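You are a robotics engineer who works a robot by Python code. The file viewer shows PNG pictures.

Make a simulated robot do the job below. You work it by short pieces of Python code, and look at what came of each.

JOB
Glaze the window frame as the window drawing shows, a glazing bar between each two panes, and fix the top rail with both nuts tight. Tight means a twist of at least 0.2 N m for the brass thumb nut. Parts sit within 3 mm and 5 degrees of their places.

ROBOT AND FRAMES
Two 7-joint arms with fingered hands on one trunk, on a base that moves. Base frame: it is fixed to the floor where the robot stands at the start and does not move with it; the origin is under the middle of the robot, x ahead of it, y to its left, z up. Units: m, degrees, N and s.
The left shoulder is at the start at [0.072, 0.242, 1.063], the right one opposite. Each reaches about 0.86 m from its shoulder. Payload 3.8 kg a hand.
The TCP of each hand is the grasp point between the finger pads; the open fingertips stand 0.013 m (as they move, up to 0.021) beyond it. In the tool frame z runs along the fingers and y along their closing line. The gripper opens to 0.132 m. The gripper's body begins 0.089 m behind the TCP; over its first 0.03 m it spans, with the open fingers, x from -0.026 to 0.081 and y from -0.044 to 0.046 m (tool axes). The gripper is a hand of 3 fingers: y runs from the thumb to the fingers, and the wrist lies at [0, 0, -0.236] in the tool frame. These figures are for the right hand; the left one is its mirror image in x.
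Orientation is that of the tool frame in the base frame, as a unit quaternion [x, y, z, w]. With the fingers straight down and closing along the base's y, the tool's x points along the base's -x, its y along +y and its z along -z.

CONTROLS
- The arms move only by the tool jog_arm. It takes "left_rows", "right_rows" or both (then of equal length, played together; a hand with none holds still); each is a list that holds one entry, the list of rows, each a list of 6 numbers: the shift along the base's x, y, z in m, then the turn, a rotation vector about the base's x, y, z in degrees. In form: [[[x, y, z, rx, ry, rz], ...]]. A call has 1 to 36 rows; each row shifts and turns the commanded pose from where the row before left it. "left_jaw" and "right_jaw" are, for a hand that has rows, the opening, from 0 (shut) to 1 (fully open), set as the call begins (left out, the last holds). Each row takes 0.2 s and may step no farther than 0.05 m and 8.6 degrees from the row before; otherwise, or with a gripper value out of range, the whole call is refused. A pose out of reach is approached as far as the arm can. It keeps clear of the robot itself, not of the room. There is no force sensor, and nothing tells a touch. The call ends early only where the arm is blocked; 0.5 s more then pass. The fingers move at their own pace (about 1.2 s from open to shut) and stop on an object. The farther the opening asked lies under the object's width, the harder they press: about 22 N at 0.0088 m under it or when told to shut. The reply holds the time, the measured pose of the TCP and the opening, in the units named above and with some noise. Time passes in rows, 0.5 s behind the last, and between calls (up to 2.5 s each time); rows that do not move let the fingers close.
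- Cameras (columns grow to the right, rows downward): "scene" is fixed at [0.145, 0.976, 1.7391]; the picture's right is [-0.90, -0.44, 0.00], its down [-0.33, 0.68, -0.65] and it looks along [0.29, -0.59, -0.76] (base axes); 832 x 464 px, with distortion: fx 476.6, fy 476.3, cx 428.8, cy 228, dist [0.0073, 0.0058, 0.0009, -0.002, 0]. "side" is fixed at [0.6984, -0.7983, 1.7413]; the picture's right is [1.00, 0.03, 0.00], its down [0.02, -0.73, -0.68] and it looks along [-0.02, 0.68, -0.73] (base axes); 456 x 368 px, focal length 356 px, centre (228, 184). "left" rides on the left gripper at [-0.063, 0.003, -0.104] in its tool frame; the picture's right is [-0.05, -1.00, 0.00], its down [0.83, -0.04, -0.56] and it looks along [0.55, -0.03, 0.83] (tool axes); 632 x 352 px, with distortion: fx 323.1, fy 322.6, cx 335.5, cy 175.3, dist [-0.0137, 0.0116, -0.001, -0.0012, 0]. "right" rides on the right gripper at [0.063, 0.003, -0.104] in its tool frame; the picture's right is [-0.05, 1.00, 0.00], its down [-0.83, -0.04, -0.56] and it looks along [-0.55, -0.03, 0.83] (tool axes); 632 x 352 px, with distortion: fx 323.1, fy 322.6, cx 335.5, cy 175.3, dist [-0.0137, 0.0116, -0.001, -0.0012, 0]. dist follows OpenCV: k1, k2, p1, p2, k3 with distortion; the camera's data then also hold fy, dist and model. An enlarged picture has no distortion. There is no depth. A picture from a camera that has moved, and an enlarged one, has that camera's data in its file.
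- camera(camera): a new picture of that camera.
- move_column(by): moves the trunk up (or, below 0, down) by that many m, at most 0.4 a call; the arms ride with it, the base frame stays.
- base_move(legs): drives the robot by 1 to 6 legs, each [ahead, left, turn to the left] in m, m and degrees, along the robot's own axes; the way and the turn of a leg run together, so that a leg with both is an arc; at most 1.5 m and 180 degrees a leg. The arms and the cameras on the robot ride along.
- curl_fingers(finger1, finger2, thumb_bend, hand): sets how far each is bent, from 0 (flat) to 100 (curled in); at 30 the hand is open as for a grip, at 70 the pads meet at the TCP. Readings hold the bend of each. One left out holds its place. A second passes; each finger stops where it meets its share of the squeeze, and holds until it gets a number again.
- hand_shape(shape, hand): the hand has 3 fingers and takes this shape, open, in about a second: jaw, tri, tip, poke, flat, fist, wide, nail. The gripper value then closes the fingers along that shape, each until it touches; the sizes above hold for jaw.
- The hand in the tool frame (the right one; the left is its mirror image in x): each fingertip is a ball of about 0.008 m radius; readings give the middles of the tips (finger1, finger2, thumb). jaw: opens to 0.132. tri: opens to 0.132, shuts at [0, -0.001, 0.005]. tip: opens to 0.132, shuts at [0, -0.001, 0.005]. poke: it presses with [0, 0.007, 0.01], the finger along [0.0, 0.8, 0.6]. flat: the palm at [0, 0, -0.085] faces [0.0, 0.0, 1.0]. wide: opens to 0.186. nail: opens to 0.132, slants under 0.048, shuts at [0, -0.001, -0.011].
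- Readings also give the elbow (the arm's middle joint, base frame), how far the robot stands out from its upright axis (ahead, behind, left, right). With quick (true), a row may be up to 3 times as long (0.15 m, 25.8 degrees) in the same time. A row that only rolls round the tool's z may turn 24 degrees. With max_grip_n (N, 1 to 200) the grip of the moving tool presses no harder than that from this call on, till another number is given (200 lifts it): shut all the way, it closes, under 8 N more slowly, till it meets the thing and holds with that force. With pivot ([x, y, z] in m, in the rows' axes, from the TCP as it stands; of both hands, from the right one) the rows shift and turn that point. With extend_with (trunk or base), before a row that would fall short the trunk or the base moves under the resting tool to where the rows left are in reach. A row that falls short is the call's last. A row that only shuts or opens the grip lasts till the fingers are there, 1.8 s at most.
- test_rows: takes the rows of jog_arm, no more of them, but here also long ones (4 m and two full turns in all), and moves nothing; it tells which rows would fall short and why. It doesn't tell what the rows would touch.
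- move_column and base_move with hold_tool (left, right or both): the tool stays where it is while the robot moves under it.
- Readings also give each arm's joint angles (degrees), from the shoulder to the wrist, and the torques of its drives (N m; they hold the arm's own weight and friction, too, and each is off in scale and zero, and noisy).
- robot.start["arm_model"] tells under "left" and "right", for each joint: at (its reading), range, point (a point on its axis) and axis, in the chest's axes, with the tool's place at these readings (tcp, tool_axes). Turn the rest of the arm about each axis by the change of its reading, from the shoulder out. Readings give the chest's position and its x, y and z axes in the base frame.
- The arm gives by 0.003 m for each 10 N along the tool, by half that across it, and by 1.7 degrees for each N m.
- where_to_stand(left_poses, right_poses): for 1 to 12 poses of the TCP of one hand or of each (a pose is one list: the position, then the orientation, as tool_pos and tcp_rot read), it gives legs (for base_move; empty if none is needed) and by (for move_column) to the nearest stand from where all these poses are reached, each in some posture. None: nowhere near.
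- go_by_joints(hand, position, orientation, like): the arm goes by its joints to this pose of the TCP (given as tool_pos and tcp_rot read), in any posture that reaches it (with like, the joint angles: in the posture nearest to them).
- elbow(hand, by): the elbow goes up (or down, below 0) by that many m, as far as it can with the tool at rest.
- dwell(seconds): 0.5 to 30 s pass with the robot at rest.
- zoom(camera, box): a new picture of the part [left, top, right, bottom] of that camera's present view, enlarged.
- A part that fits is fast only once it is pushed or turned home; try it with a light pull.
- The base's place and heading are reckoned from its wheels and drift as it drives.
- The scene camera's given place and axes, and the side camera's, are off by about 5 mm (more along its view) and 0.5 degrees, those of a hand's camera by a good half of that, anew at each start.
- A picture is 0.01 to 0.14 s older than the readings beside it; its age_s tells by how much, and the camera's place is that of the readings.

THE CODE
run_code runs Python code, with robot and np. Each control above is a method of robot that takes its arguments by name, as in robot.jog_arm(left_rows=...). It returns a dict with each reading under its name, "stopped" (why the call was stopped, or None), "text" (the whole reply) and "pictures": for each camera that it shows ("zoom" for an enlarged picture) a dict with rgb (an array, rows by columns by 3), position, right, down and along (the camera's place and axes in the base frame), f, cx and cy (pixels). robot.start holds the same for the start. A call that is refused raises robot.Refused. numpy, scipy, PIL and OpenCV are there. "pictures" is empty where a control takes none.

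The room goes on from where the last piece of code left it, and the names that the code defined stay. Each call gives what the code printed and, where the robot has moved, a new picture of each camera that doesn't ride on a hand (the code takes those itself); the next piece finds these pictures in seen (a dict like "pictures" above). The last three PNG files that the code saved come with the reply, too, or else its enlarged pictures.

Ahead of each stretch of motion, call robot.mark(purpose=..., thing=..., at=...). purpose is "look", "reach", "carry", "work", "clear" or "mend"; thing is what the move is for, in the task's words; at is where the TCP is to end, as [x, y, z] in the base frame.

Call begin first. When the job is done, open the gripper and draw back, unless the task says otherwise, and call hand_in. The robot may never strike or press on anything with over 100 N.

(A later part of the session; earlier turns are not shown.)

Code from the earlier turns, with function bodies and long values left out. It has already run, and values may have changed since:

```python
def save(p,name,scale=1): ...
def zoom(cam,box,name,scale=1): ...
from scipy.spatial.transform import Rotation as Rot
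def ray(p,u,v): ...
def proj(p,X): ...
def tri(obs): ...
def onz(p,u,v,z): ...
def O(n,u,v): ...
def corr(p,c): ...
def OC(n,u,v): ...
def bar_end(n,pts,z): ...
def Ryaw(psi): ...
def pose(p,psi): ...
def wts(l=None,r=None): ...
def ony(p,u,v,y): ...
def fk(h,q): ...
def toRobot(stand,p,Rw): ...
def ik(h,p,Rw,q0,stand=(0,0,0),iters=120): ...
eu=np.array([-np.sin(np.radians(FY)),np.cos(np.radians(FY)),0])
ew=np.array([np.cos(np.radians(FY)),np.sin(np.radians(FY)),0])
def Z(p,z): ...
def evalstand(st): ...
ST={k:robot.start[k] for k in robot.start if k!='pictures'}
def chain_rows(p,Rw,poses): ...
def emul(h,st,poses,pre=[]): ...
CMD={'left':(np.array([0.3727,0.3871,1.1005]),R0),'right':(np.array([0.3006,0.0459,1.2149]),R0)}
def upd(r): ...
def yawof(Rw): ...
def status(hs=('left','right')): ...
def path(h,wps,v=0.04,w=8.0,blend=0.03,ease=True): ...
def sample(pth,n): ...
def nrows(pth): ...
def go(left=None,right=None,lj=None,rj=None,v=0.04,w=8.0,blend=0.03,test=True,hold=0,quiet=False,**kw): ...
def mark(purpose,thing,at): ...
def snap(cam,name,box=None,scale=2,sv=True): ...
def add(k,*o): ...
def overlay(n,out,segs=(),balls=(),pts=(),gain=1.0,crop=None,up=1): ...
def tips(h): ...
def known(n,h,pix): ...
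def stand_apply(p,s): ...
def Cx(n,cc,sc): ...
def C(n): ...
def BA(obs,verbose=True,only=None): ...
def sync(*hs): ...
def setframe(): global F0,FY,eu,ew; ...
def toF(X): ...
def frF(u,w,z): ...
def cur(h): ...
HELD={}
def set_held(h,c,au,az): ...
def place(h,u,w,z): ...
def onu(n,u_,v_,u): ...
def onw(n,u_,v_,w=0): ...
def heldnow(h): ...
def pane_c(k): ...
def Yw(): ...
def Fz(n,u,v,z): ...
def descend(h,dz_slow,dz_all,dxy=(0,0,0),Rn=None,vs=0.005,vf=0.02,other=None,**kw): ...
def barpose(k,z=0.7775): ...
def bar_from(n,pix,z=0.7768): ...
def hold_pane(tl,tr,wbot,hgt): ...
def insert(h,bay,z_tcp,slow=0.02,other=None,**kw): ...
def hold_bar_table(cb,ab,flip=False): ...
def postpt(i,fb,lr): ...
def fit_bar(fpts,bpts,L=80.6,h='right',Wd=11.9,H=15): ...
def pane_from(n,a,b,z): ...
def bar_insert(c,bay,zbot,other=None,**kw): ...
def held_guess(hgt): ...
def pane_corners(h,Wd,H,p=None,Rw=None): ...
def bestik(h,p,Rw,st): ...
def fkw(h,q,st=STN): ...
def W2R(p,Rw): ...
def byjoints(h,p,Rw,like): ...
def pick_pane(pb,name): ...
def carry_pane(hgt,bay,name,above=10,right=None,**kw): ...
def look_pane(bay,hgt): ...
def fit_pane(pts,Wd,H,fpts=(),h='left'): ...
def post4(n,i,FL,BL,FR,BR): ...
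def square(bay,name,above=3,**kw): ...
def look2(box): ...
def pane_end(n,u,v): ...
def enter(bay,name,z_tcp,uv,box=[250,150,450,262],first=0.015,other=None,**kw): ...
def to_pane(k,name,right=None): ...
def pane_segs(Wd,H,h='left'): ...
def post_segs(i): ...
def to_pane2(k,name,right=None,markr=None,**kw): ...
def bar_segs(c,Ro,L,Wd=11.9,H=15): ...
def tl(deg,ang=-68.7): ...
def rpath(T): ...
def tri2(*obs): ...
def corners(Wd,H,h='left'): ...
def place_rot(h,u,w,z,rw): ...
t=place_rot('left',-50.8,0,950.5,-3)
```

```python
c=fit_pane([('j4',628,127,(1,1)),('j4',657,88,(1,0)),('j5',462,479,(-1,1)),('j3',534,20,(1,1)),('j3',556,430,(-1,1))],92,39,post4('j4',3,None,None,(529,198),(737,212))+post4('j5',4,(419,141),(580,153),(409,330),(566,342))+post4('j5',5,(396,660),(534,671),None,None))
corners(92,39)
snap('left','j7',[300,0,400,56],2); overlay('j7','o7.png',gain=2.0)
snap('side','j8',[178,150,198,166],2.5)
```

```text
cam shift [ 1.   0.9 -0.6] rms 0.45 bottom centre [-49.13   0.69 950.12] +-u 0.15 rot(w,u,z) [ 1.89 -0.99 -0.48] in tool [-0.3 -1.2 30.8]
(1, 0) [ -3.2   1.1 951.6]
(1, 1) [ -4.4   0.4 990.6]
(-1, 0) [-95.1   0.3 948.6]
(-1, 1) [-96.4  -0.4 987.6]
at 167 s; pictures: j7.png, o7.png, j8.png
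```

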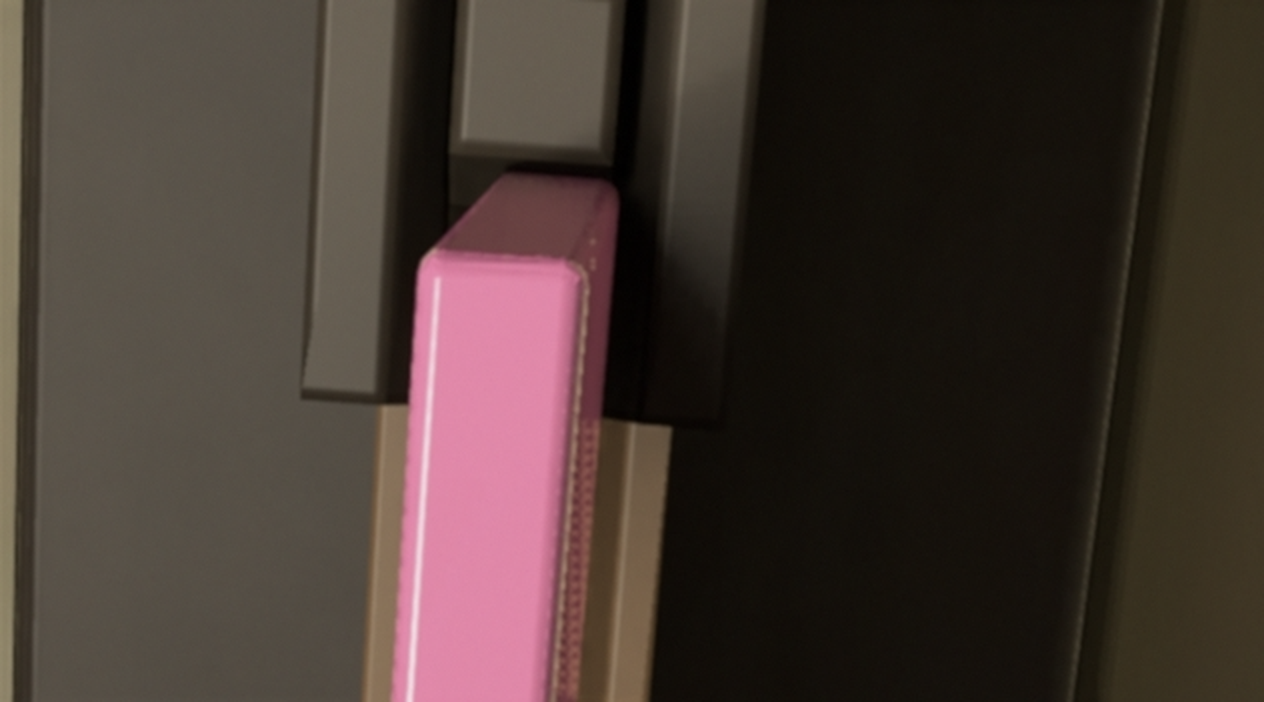

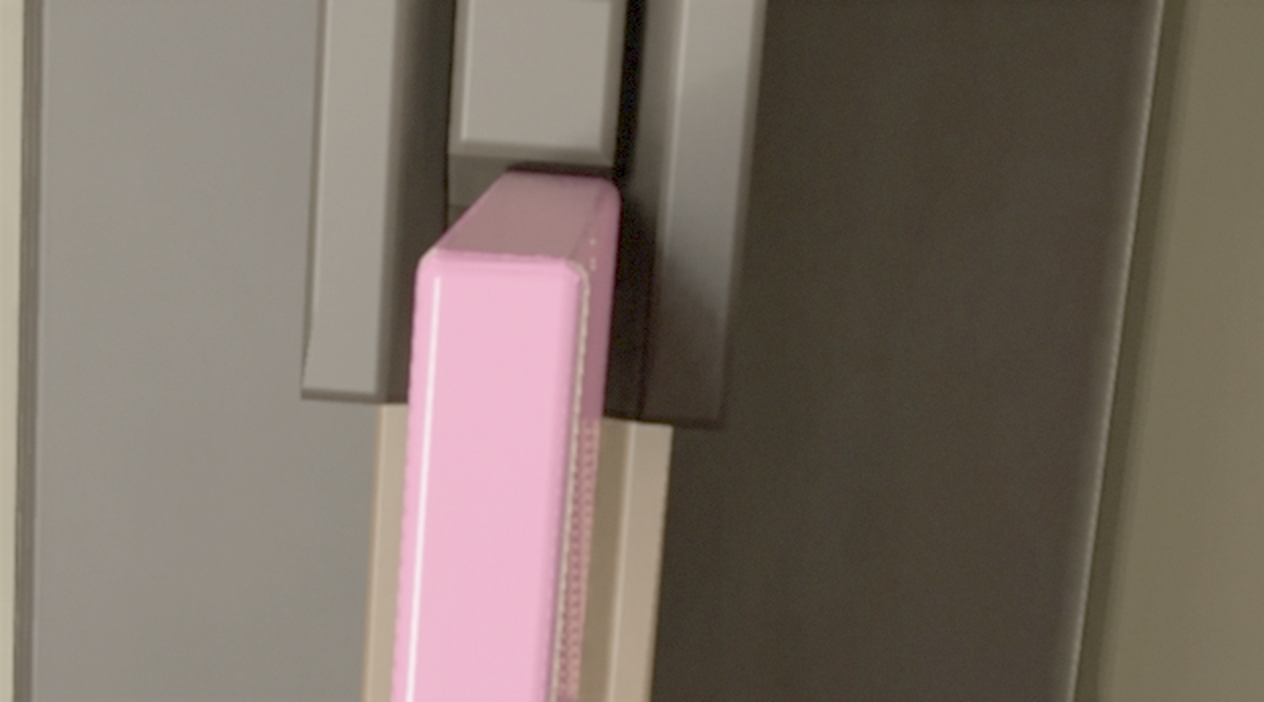

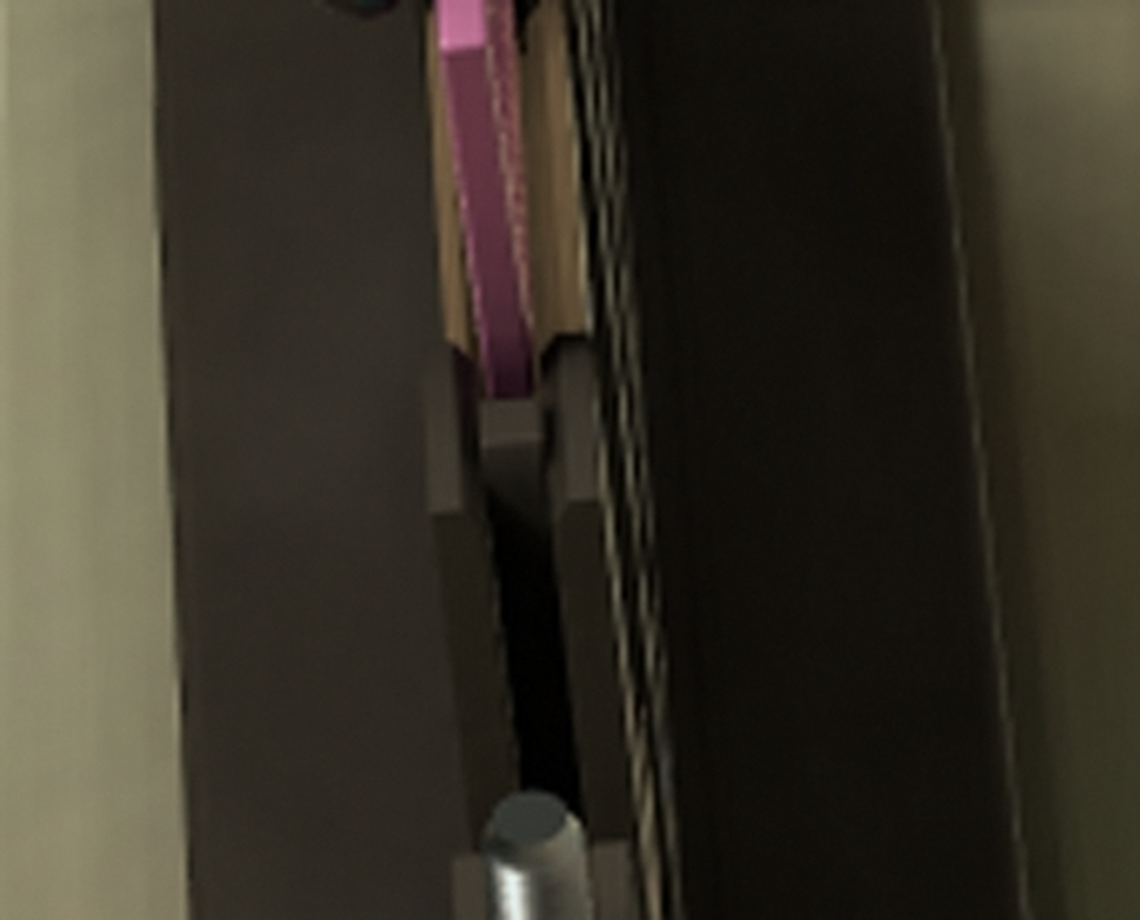

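```python
p,Rw=CMD['left']; t=(p-eu*0.0021-ew*0.0004,Rw)
mark('mend','pink pane',t[0]); go(left=[t],v=0.002)
print(ST['left_joint torques'])
snap('left','j4',[240,0,440,112],2); snap('left','j5',[250,180,450,292],2); snap('side','j3',[165,128,207,170],2.5)
```

```text
left pos [0.5374 0.0969 0.9809] err mm [-0.2  0.4  0.7] yaw 99.5 roterr [-0.07  0.06  0.08] open 0.0004 q [133.  52. -73. 124. -63.  95.  90.] elb [0.47 0.36 1.21]
t 167.5 stopped None chest [0.2853, -0.0627, 1.0755]
[13.5, 3.53, 5.29, -1.76, 0.07, 0.01, -0.2]
at 168 s; pictures: scene, side, j4.png, j5.png, j3.png
```

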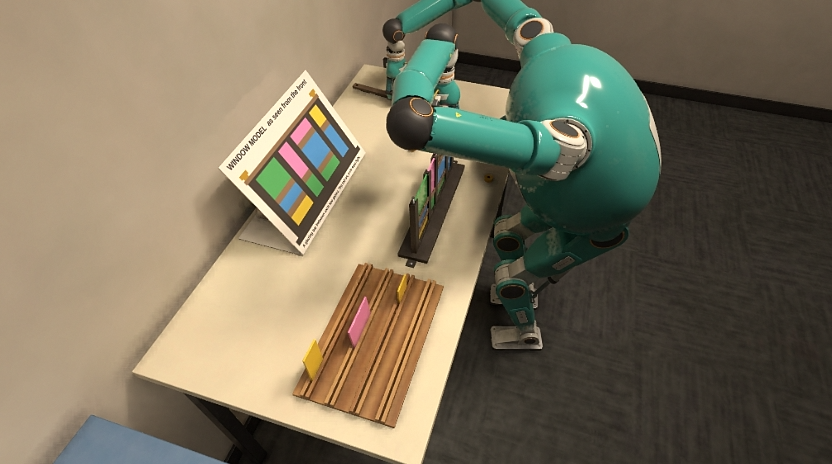

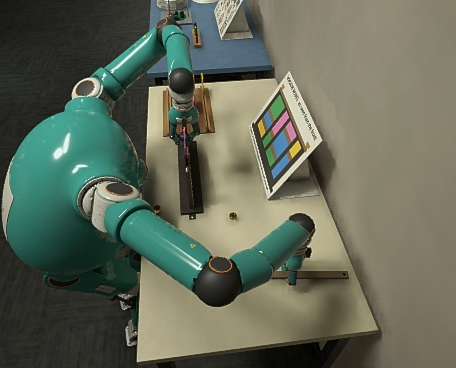

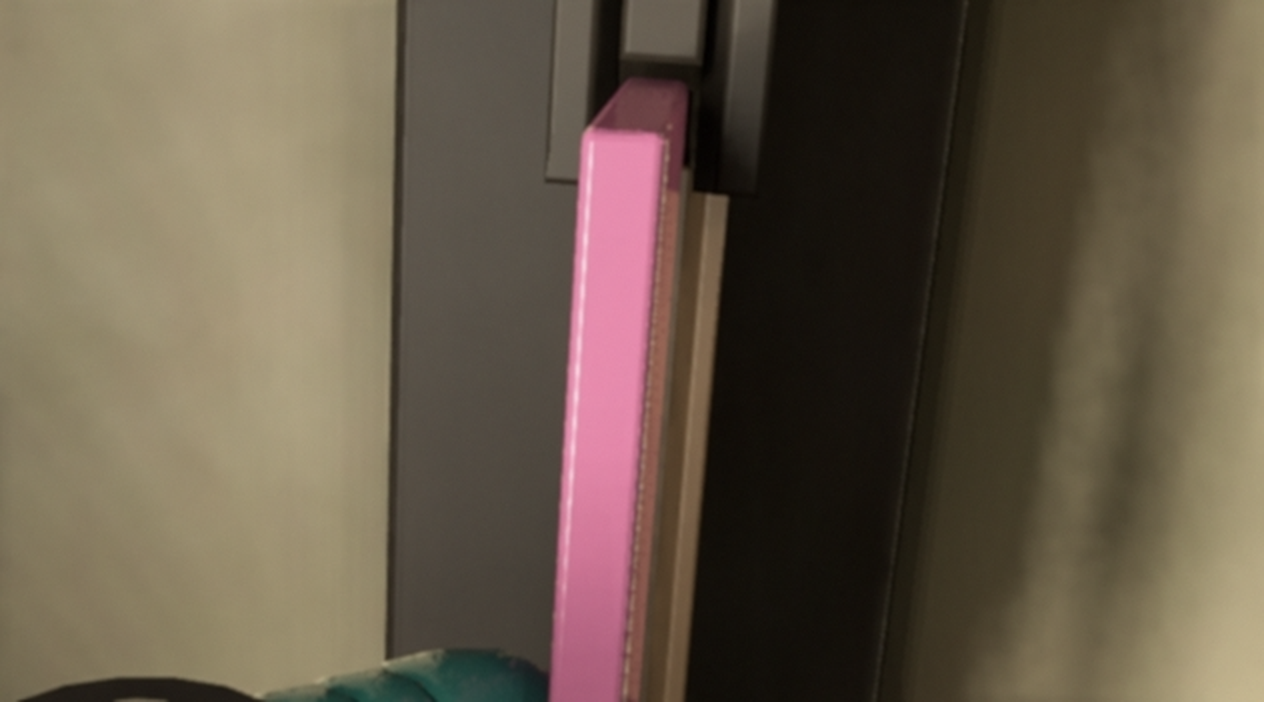

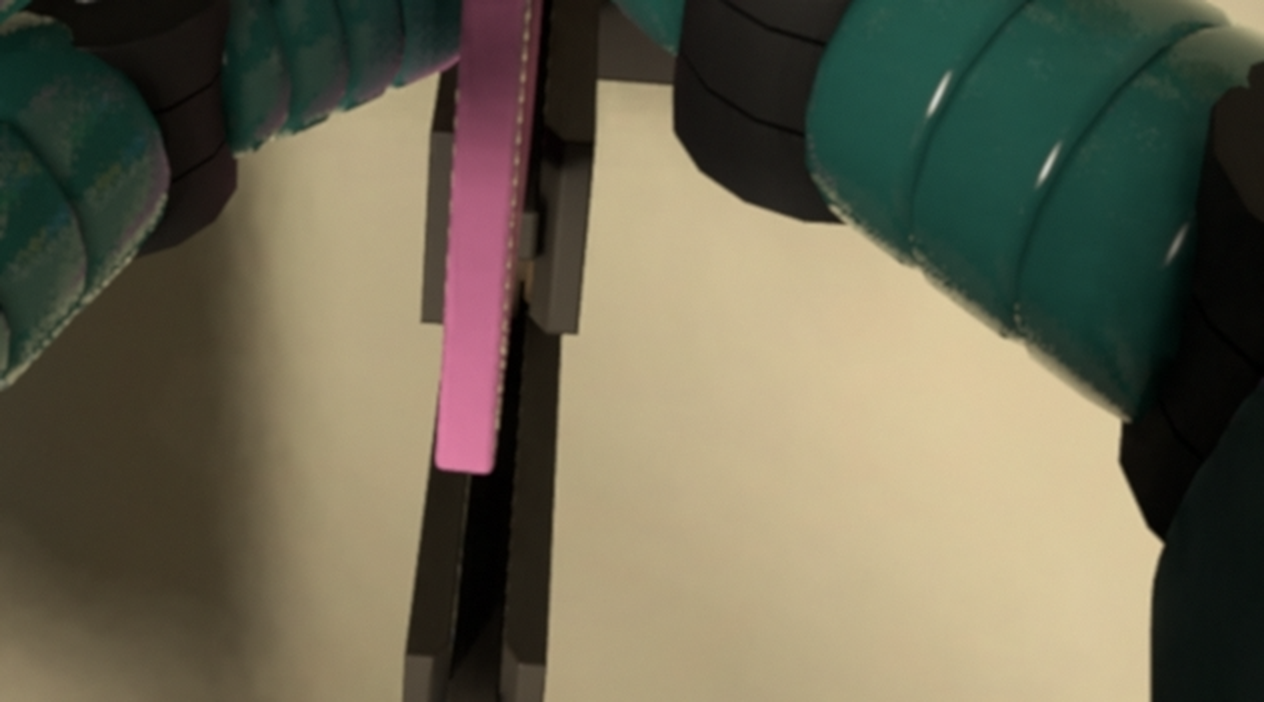

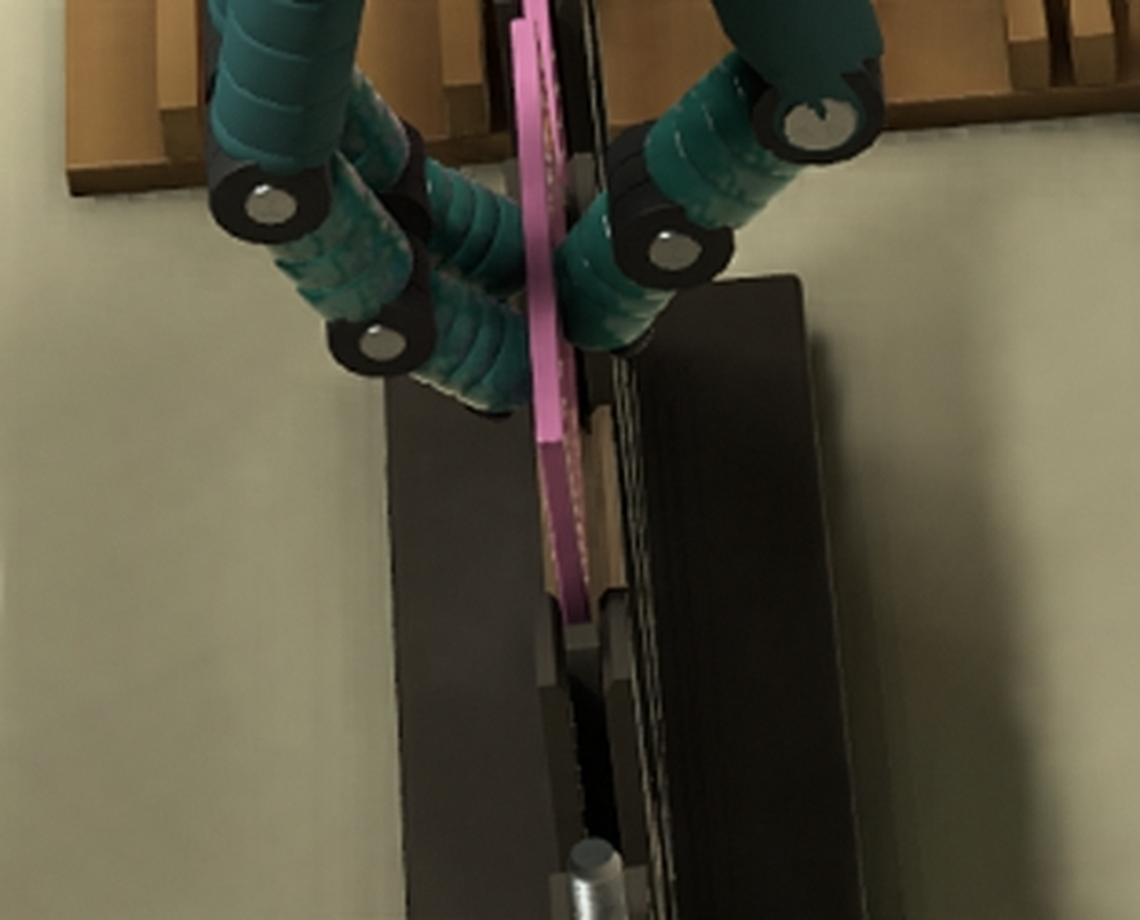

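```python
c=fit_pane([('j4',626,129,(1,1)),('j4',657,80,(1,0)),('j5',464,472,(-1,1)),('j3',524,20,(1,1)),('j3',550,441,(-1,1))],92,39,post4('j4',3,None,None,(546,181),(754,195))+post4('j5',4,(431,131),(593,144),(421,322),(578,334))+post4('j5',5,(406,654),(546,664),None,None))
corners(92,39)
```

```text
cam shift [ 1.  -0.1 -0.2] rms 0.34 bottom centre [-49.62  -0.26 950.23] +-u 0.15 rot(w,u,z) [ 2.98 -1.27 -0.32] in tool [-0.7 -2.  30.9]
(1, 0) [ -3.7  -0.  952.6]
(1, 1) [ -5.7  -0.9 991.6]
(-1, 0) [-95.6  -0.5 947.8]
(-1, 1) [-97.6  -1.4 986.8]
at 168 s; pictures: none, as the robot has not moved
```

```python
CMD['left']=cur('left'); t=place_rot('left',-51.2,0,951.2,2.0); print(toF(t[0])-toF(CMD['left'][0]))
mark('mend','pink pane',t[0]); go(left=[t],v=0.002,w=1)
print(ST['left_joint torques'])
snap('left','j4',[240,0,440,112],2); snap('left','j5',[250,180,450,292],2); snap('side','j3',[165,128,207,170],2.5)
```

```text
[-1.0585  0.9605  1.0521]
left pos [0.5374 0.0963 0.9817] err mm [-1.1  0.3 -0.3] yaw 99.4 roterr [ 0.04 -0.29 -0.43] open 0.0004 q [133.  52. -72. 123. -62.  95.  89.] elb [0.47 0.36 1.21]
t 168.2 stopped None chest [0.2853, -0.0627, 1.0755]
[12.51, 3.89, 5.63, -1.47, 0.16, -0.07, -0.29]
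at 168 s; pictures: scene, side, j4.png, j5.png, j3.png
```

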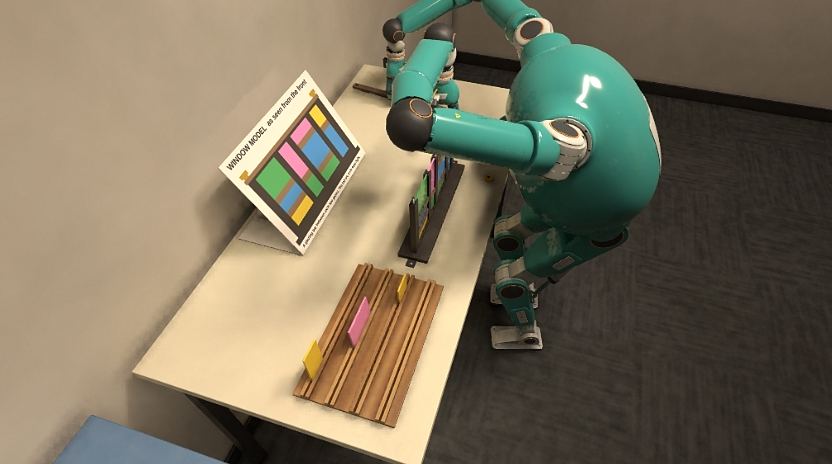

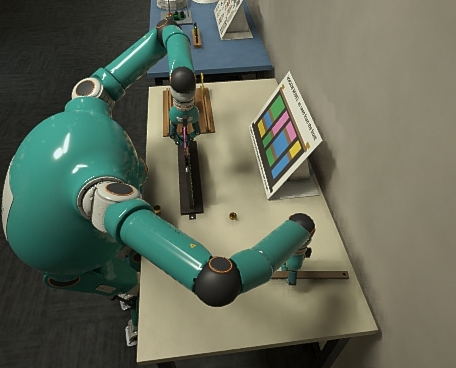

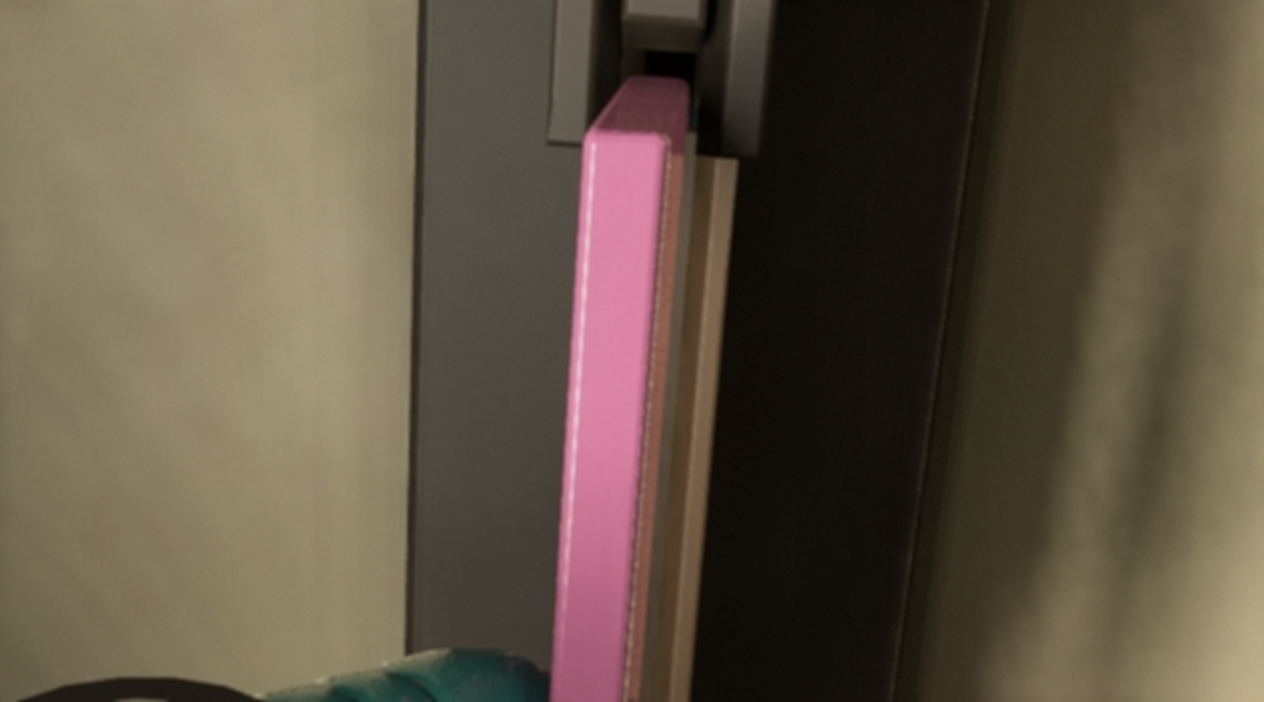

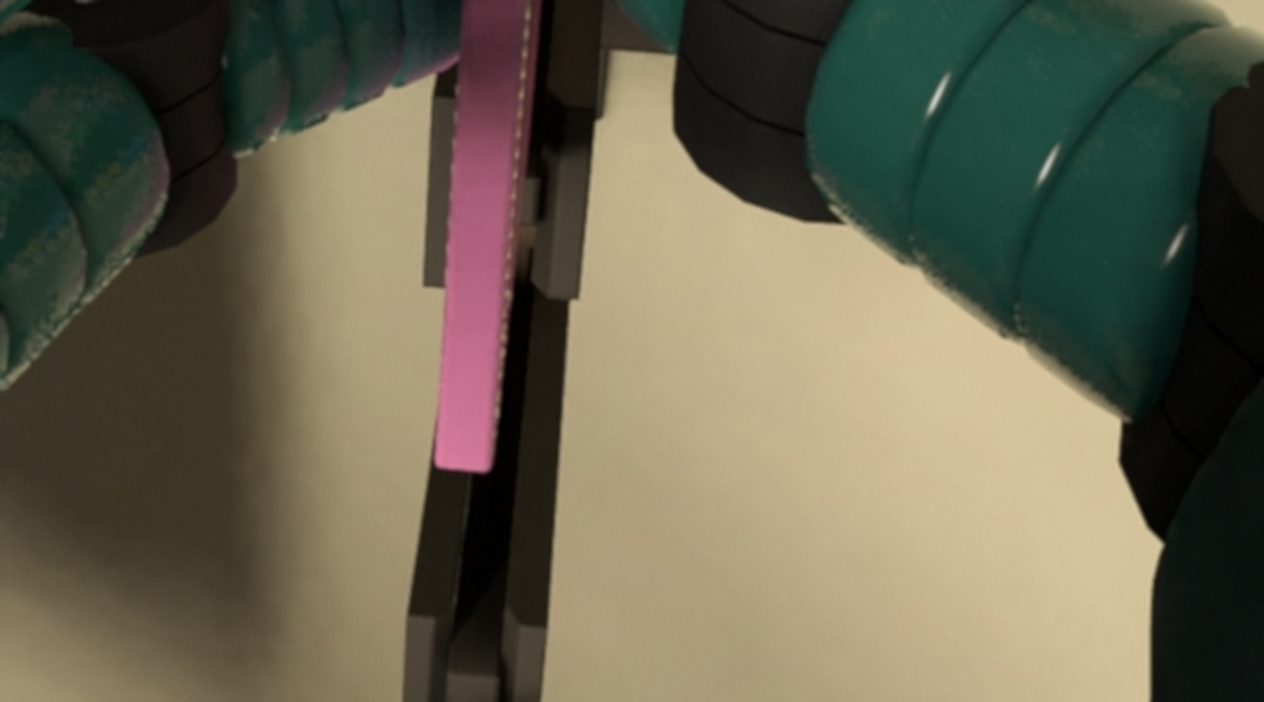

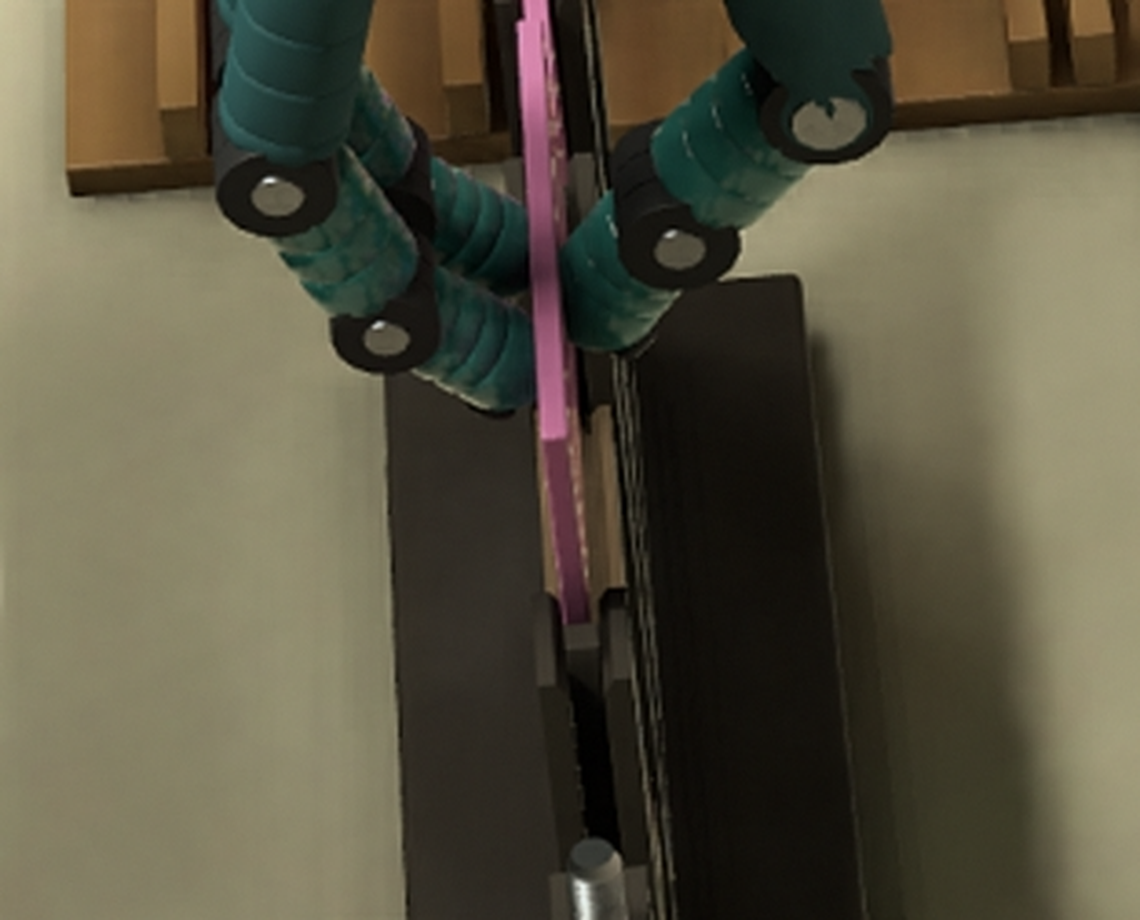

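```python
c=fit_pane([('j4',628,132,(1,1)),('j4',659,77,(1,0)),('j5',463,470,(-1,1)),('j3',529,21,(1,1)),('j3',554,437,(-1,1))],92,39,post4('j4',3,None,None,(547,143),(756,157))+post4('j5',4,(434,97),(594,109),(423,286),(579,299))+post4('j5',5,(409,616),(547,627),None,None))
corners(92,39); f=toF(c)
if abs(f[0]+51.1)<0.8:
    CMD['left']=cur('left'); t=place_rot('left',-51.1,0,942,0.3); print(toF(t[0])-toF(CMD['left'][0]))
    mark('carry','pink pane',t[0]); go(left=[t],v=0.003,w=1); print(ST['left_joint torques'])
    snap('left','j4',[240,0,440,112],2); snap('left','j5',[250,180,450,292],2); snap('side','j3',[165,128,207,170],2.5)
```

```text
cam shift [1.5 0.4 0.3] rms 0.45 bottom centre [-51.62  -0.14 951.67] +-u 0.15 rot(w,u,z) [ 2.44 -0.35 -0.42] in tool [ 0.1 -2.7 30.1]
(1, 0) [ -5.7   0.2 953.6]
(1, 1) [ -7.3  -0.  992.6]
(-1, 0) [-97.6  -0.5 949.7]
(-1, 1) [-99.2  -0.7 988.7]
[ 1.6408  0.3386 -9.581 ]
left pos [0.5385 0.0971 0.9724] err mm [ 1.  -0.9  0.3] yaw 100.0 roterr [-0.01  0.02  0.31] open 0.0004 q [131.  53. -72. 124. -63.  93.  89.] elb [0.46 0.38 1.2 ]
t 169.6 stopped None chest [0.2852, -0.0628, 1.0755]
[12.6, 3.19, 5.36, -1.34, 0.0, -0.07, -0.19]
at 170 s; pictures: scene, side, j4.png, j5.png, j3.png
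```

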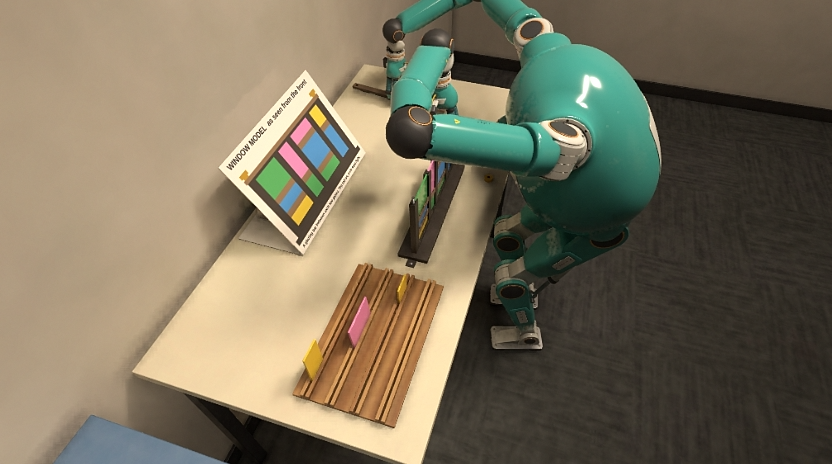

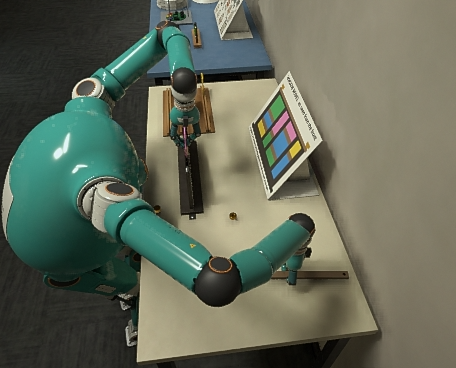

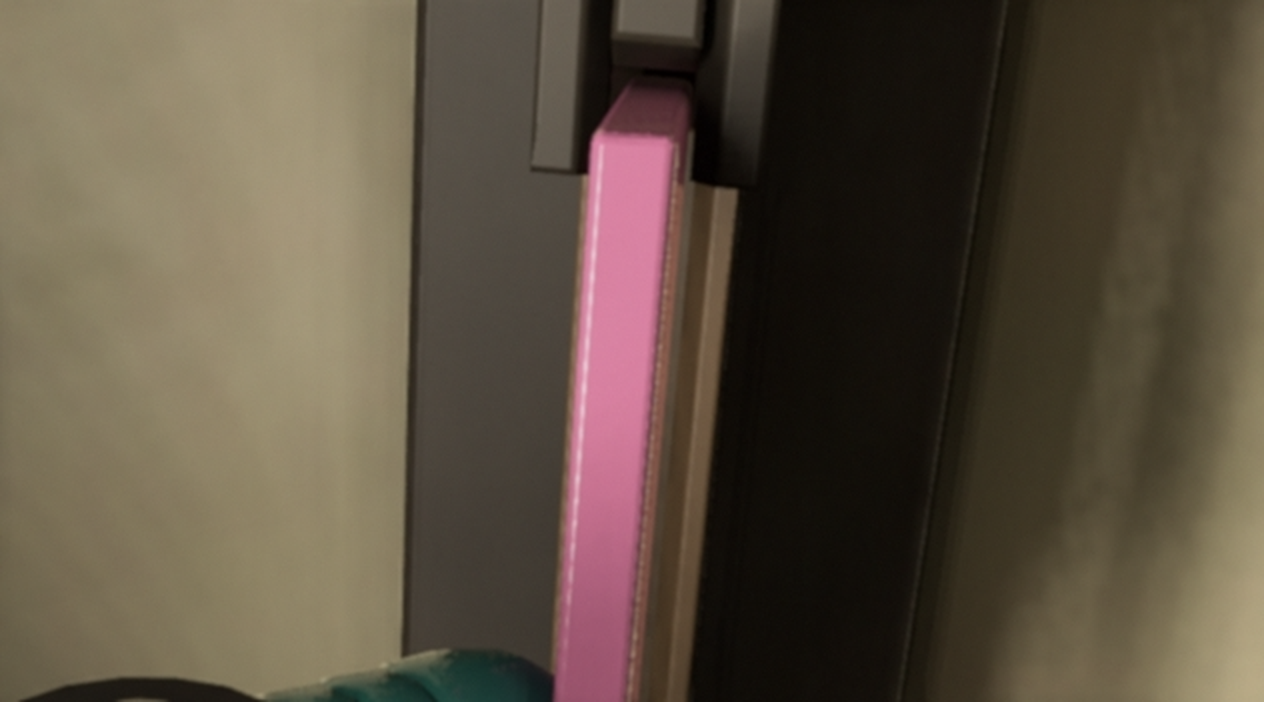

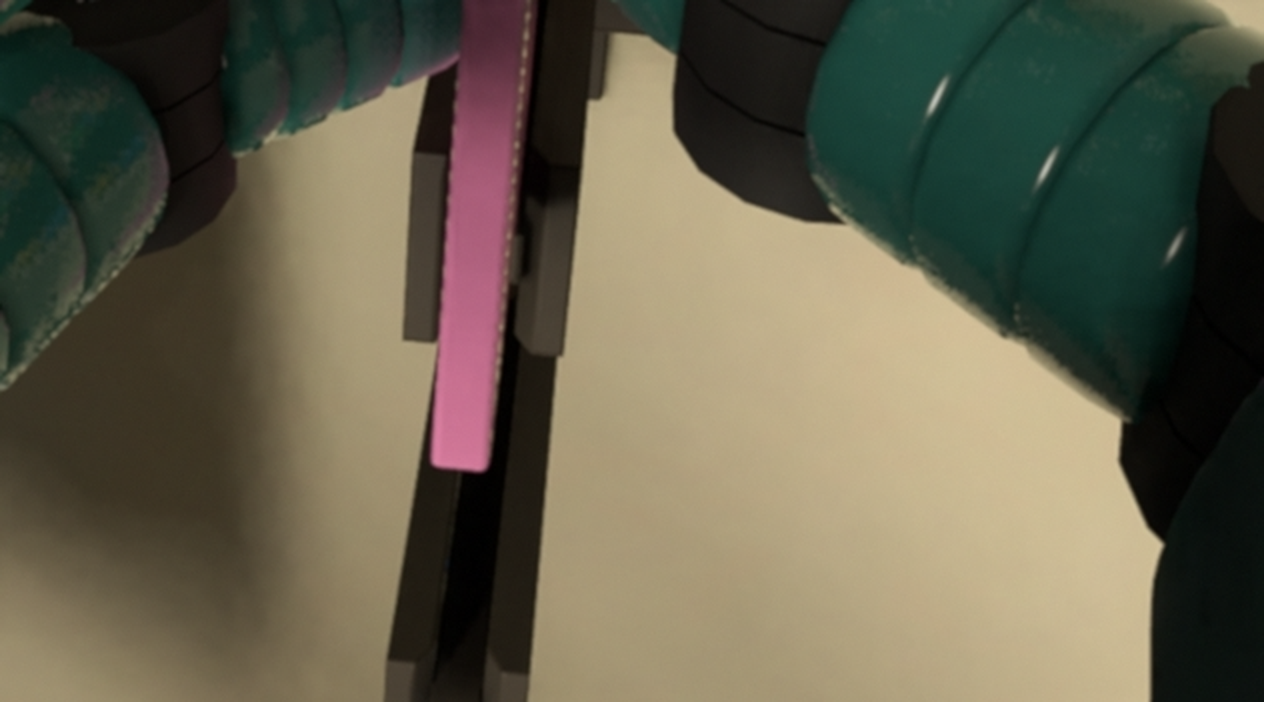

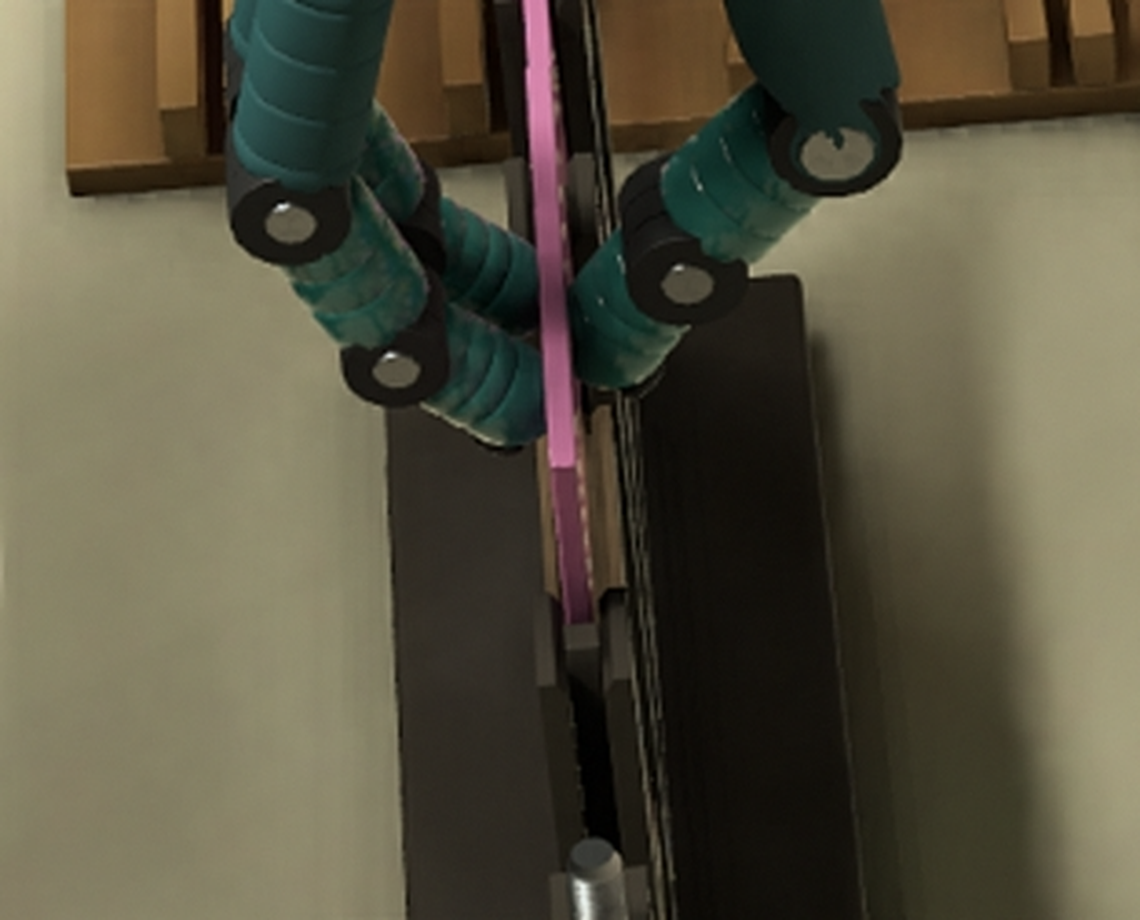

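```python
p,Rw=CMD['left']; t=(p-[0,0,0.029],Rw); mark('carry','pink pane',t[0]); go(left=[t],v=0.008); print(ST['left_joint torques'])
snap('left','j5',[250,180,450,292],2); print(pane_end('j5',460,470))
if abs(pane_end('j5',460,470)-470)<14:
    mark('clear','pink pane',t[0]); go(left=[],lj=0.16)
snap('left','j6',[220,0,450,290],2)
```

```text
left pos [0.5391 0.0978 0.9441] err mm [ 1.6 -0.2  1. ] yaw 100.0 roterr [-0.01  0.02  0.31] open 0.0007 q [128.  53. -74. 126. -67.  90.  90.] elb [0.47 0.38 1.19]
t 171.0 stopped None chest [0.2852, -0.0627, 1.0755]
[12.52, 3.75, 5.61, -1.06, -0.06, -0.14, -0.23]
470
left pos [0.5391 0.0977 0.9442] err mm [ 1.6 -0.3  1.1] yaw 100.0 roterr [-0.01  0.02  0.31] open 0.0199 q [128.  53. -74. 126. -67.  90.  90.] elb [0.47 0.38 1.19]
t 172.2 stopped None chest [0.2852, -0.0628, 1.0755]
at 172 s; pictures: scene, side, j5.png, j6.png
```

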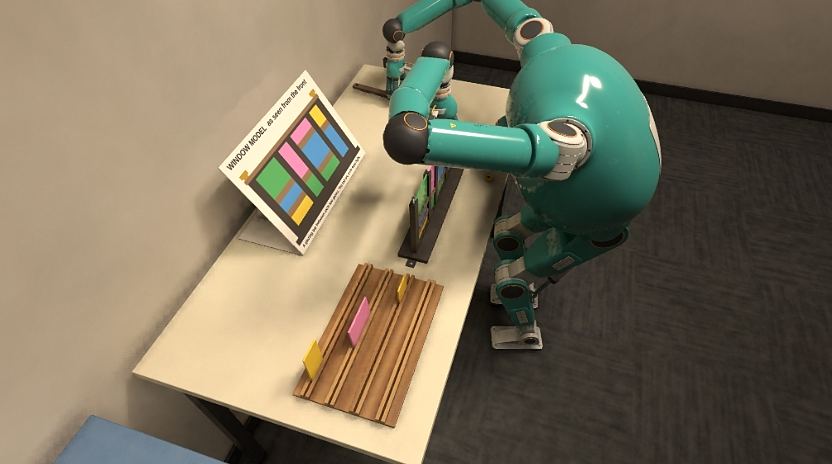

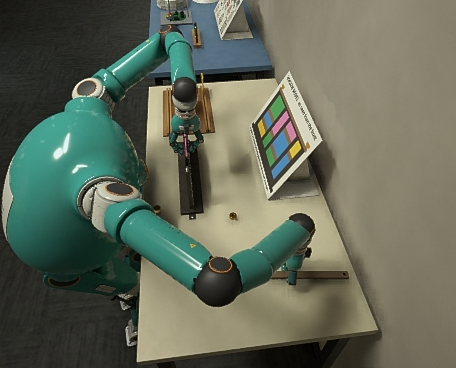

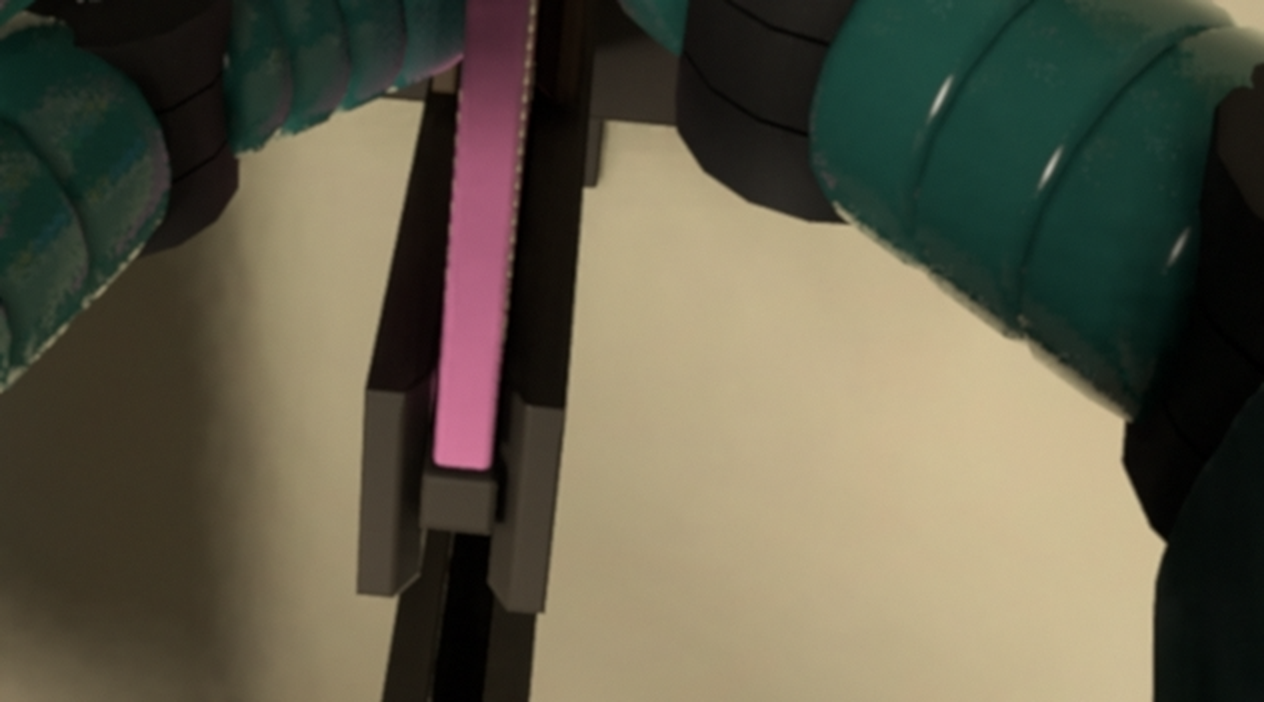

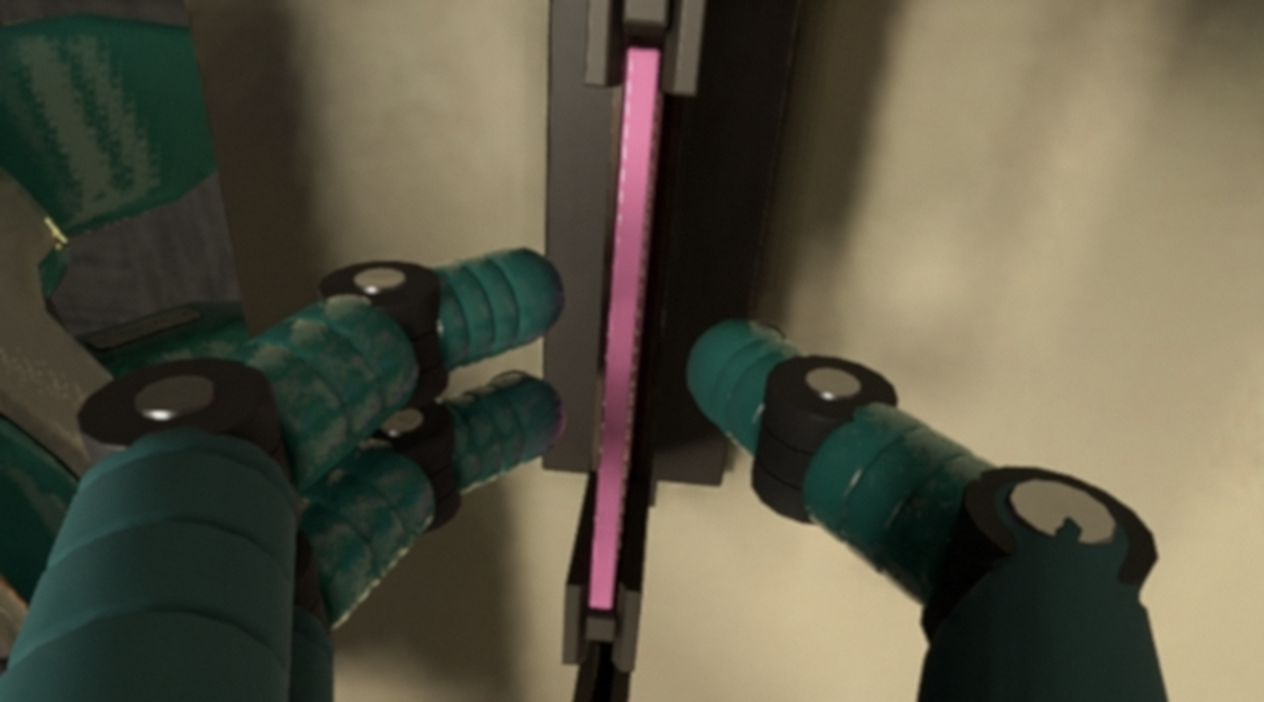

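```python
sync('left'); to_pane2('yel2','yellow pane')
```

```text
left pos [0.4687 0.4488 0.8575] err mm [-0.8 -1.1 -0.5] yaw 99.0 roterr [-0.26  0.22  0.29] open 0.0202 q [ 94. 111. -75. 121. -79.  75.  20.] elb [0.18 0.48 1.16]
t 175.3 stopped None chest [0.2868, -0.0631, 1.0749]
at 175 s; pictures: scene, side, k6.png
```

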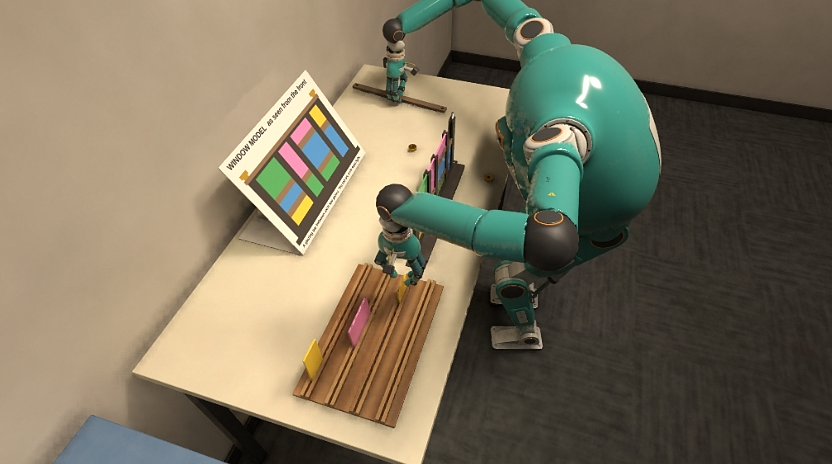

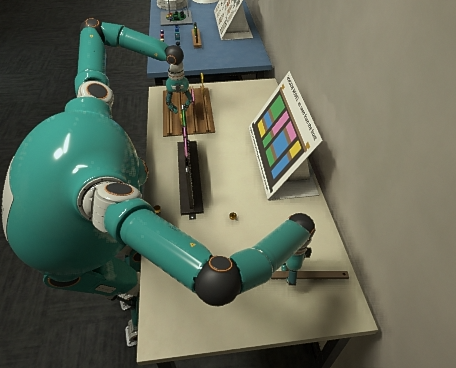

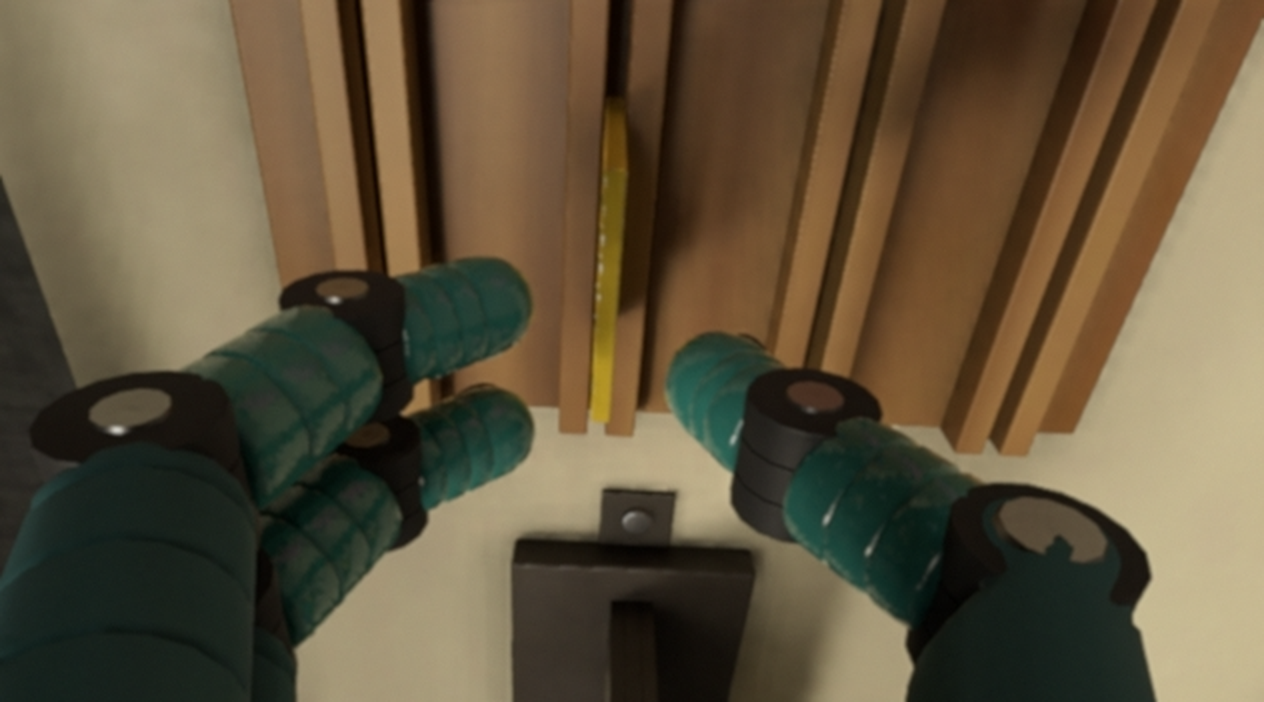

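```python
pb,ap=pane_from('k6',(614,171),(599,422),0.8281)
pick_pane(pb,'yellow pane'); carry_pane(59,4,'yellow pane')
look2([155,125,225,195])
```

```text
pane [0.4679 0.4487 0.8281] len 50.3 ang 98.8
left pos [0.4682 0.4487 0.8196] err mm [ 0.3  0.  -0.5] yaw 99.0 roterr [-0.26  0.22  0.38] open 0.0001 q [ 90. 109. -77. 121. -83.  70.  21.] elb [0.18 0.48 1.15]
t 177.9 stopped None chest [0.2868, -0.0631, 1.0748]
left pos [0.5517 0.0197 1.0123] err mm [ 1.5 -0.3  0. ] yaw 99.0 roterr [ 0.12 -0.08  0.37] open 0.0001 q [135.  41. -66. 114. -61.  94.  94.] elb [0.5  0.31 1.21]
t 181.7 stopped None chest [0.2857, -0.062, 1.0724]
at 182 s; pictures: scene, side, j4.png, j5.png, j3.png
```

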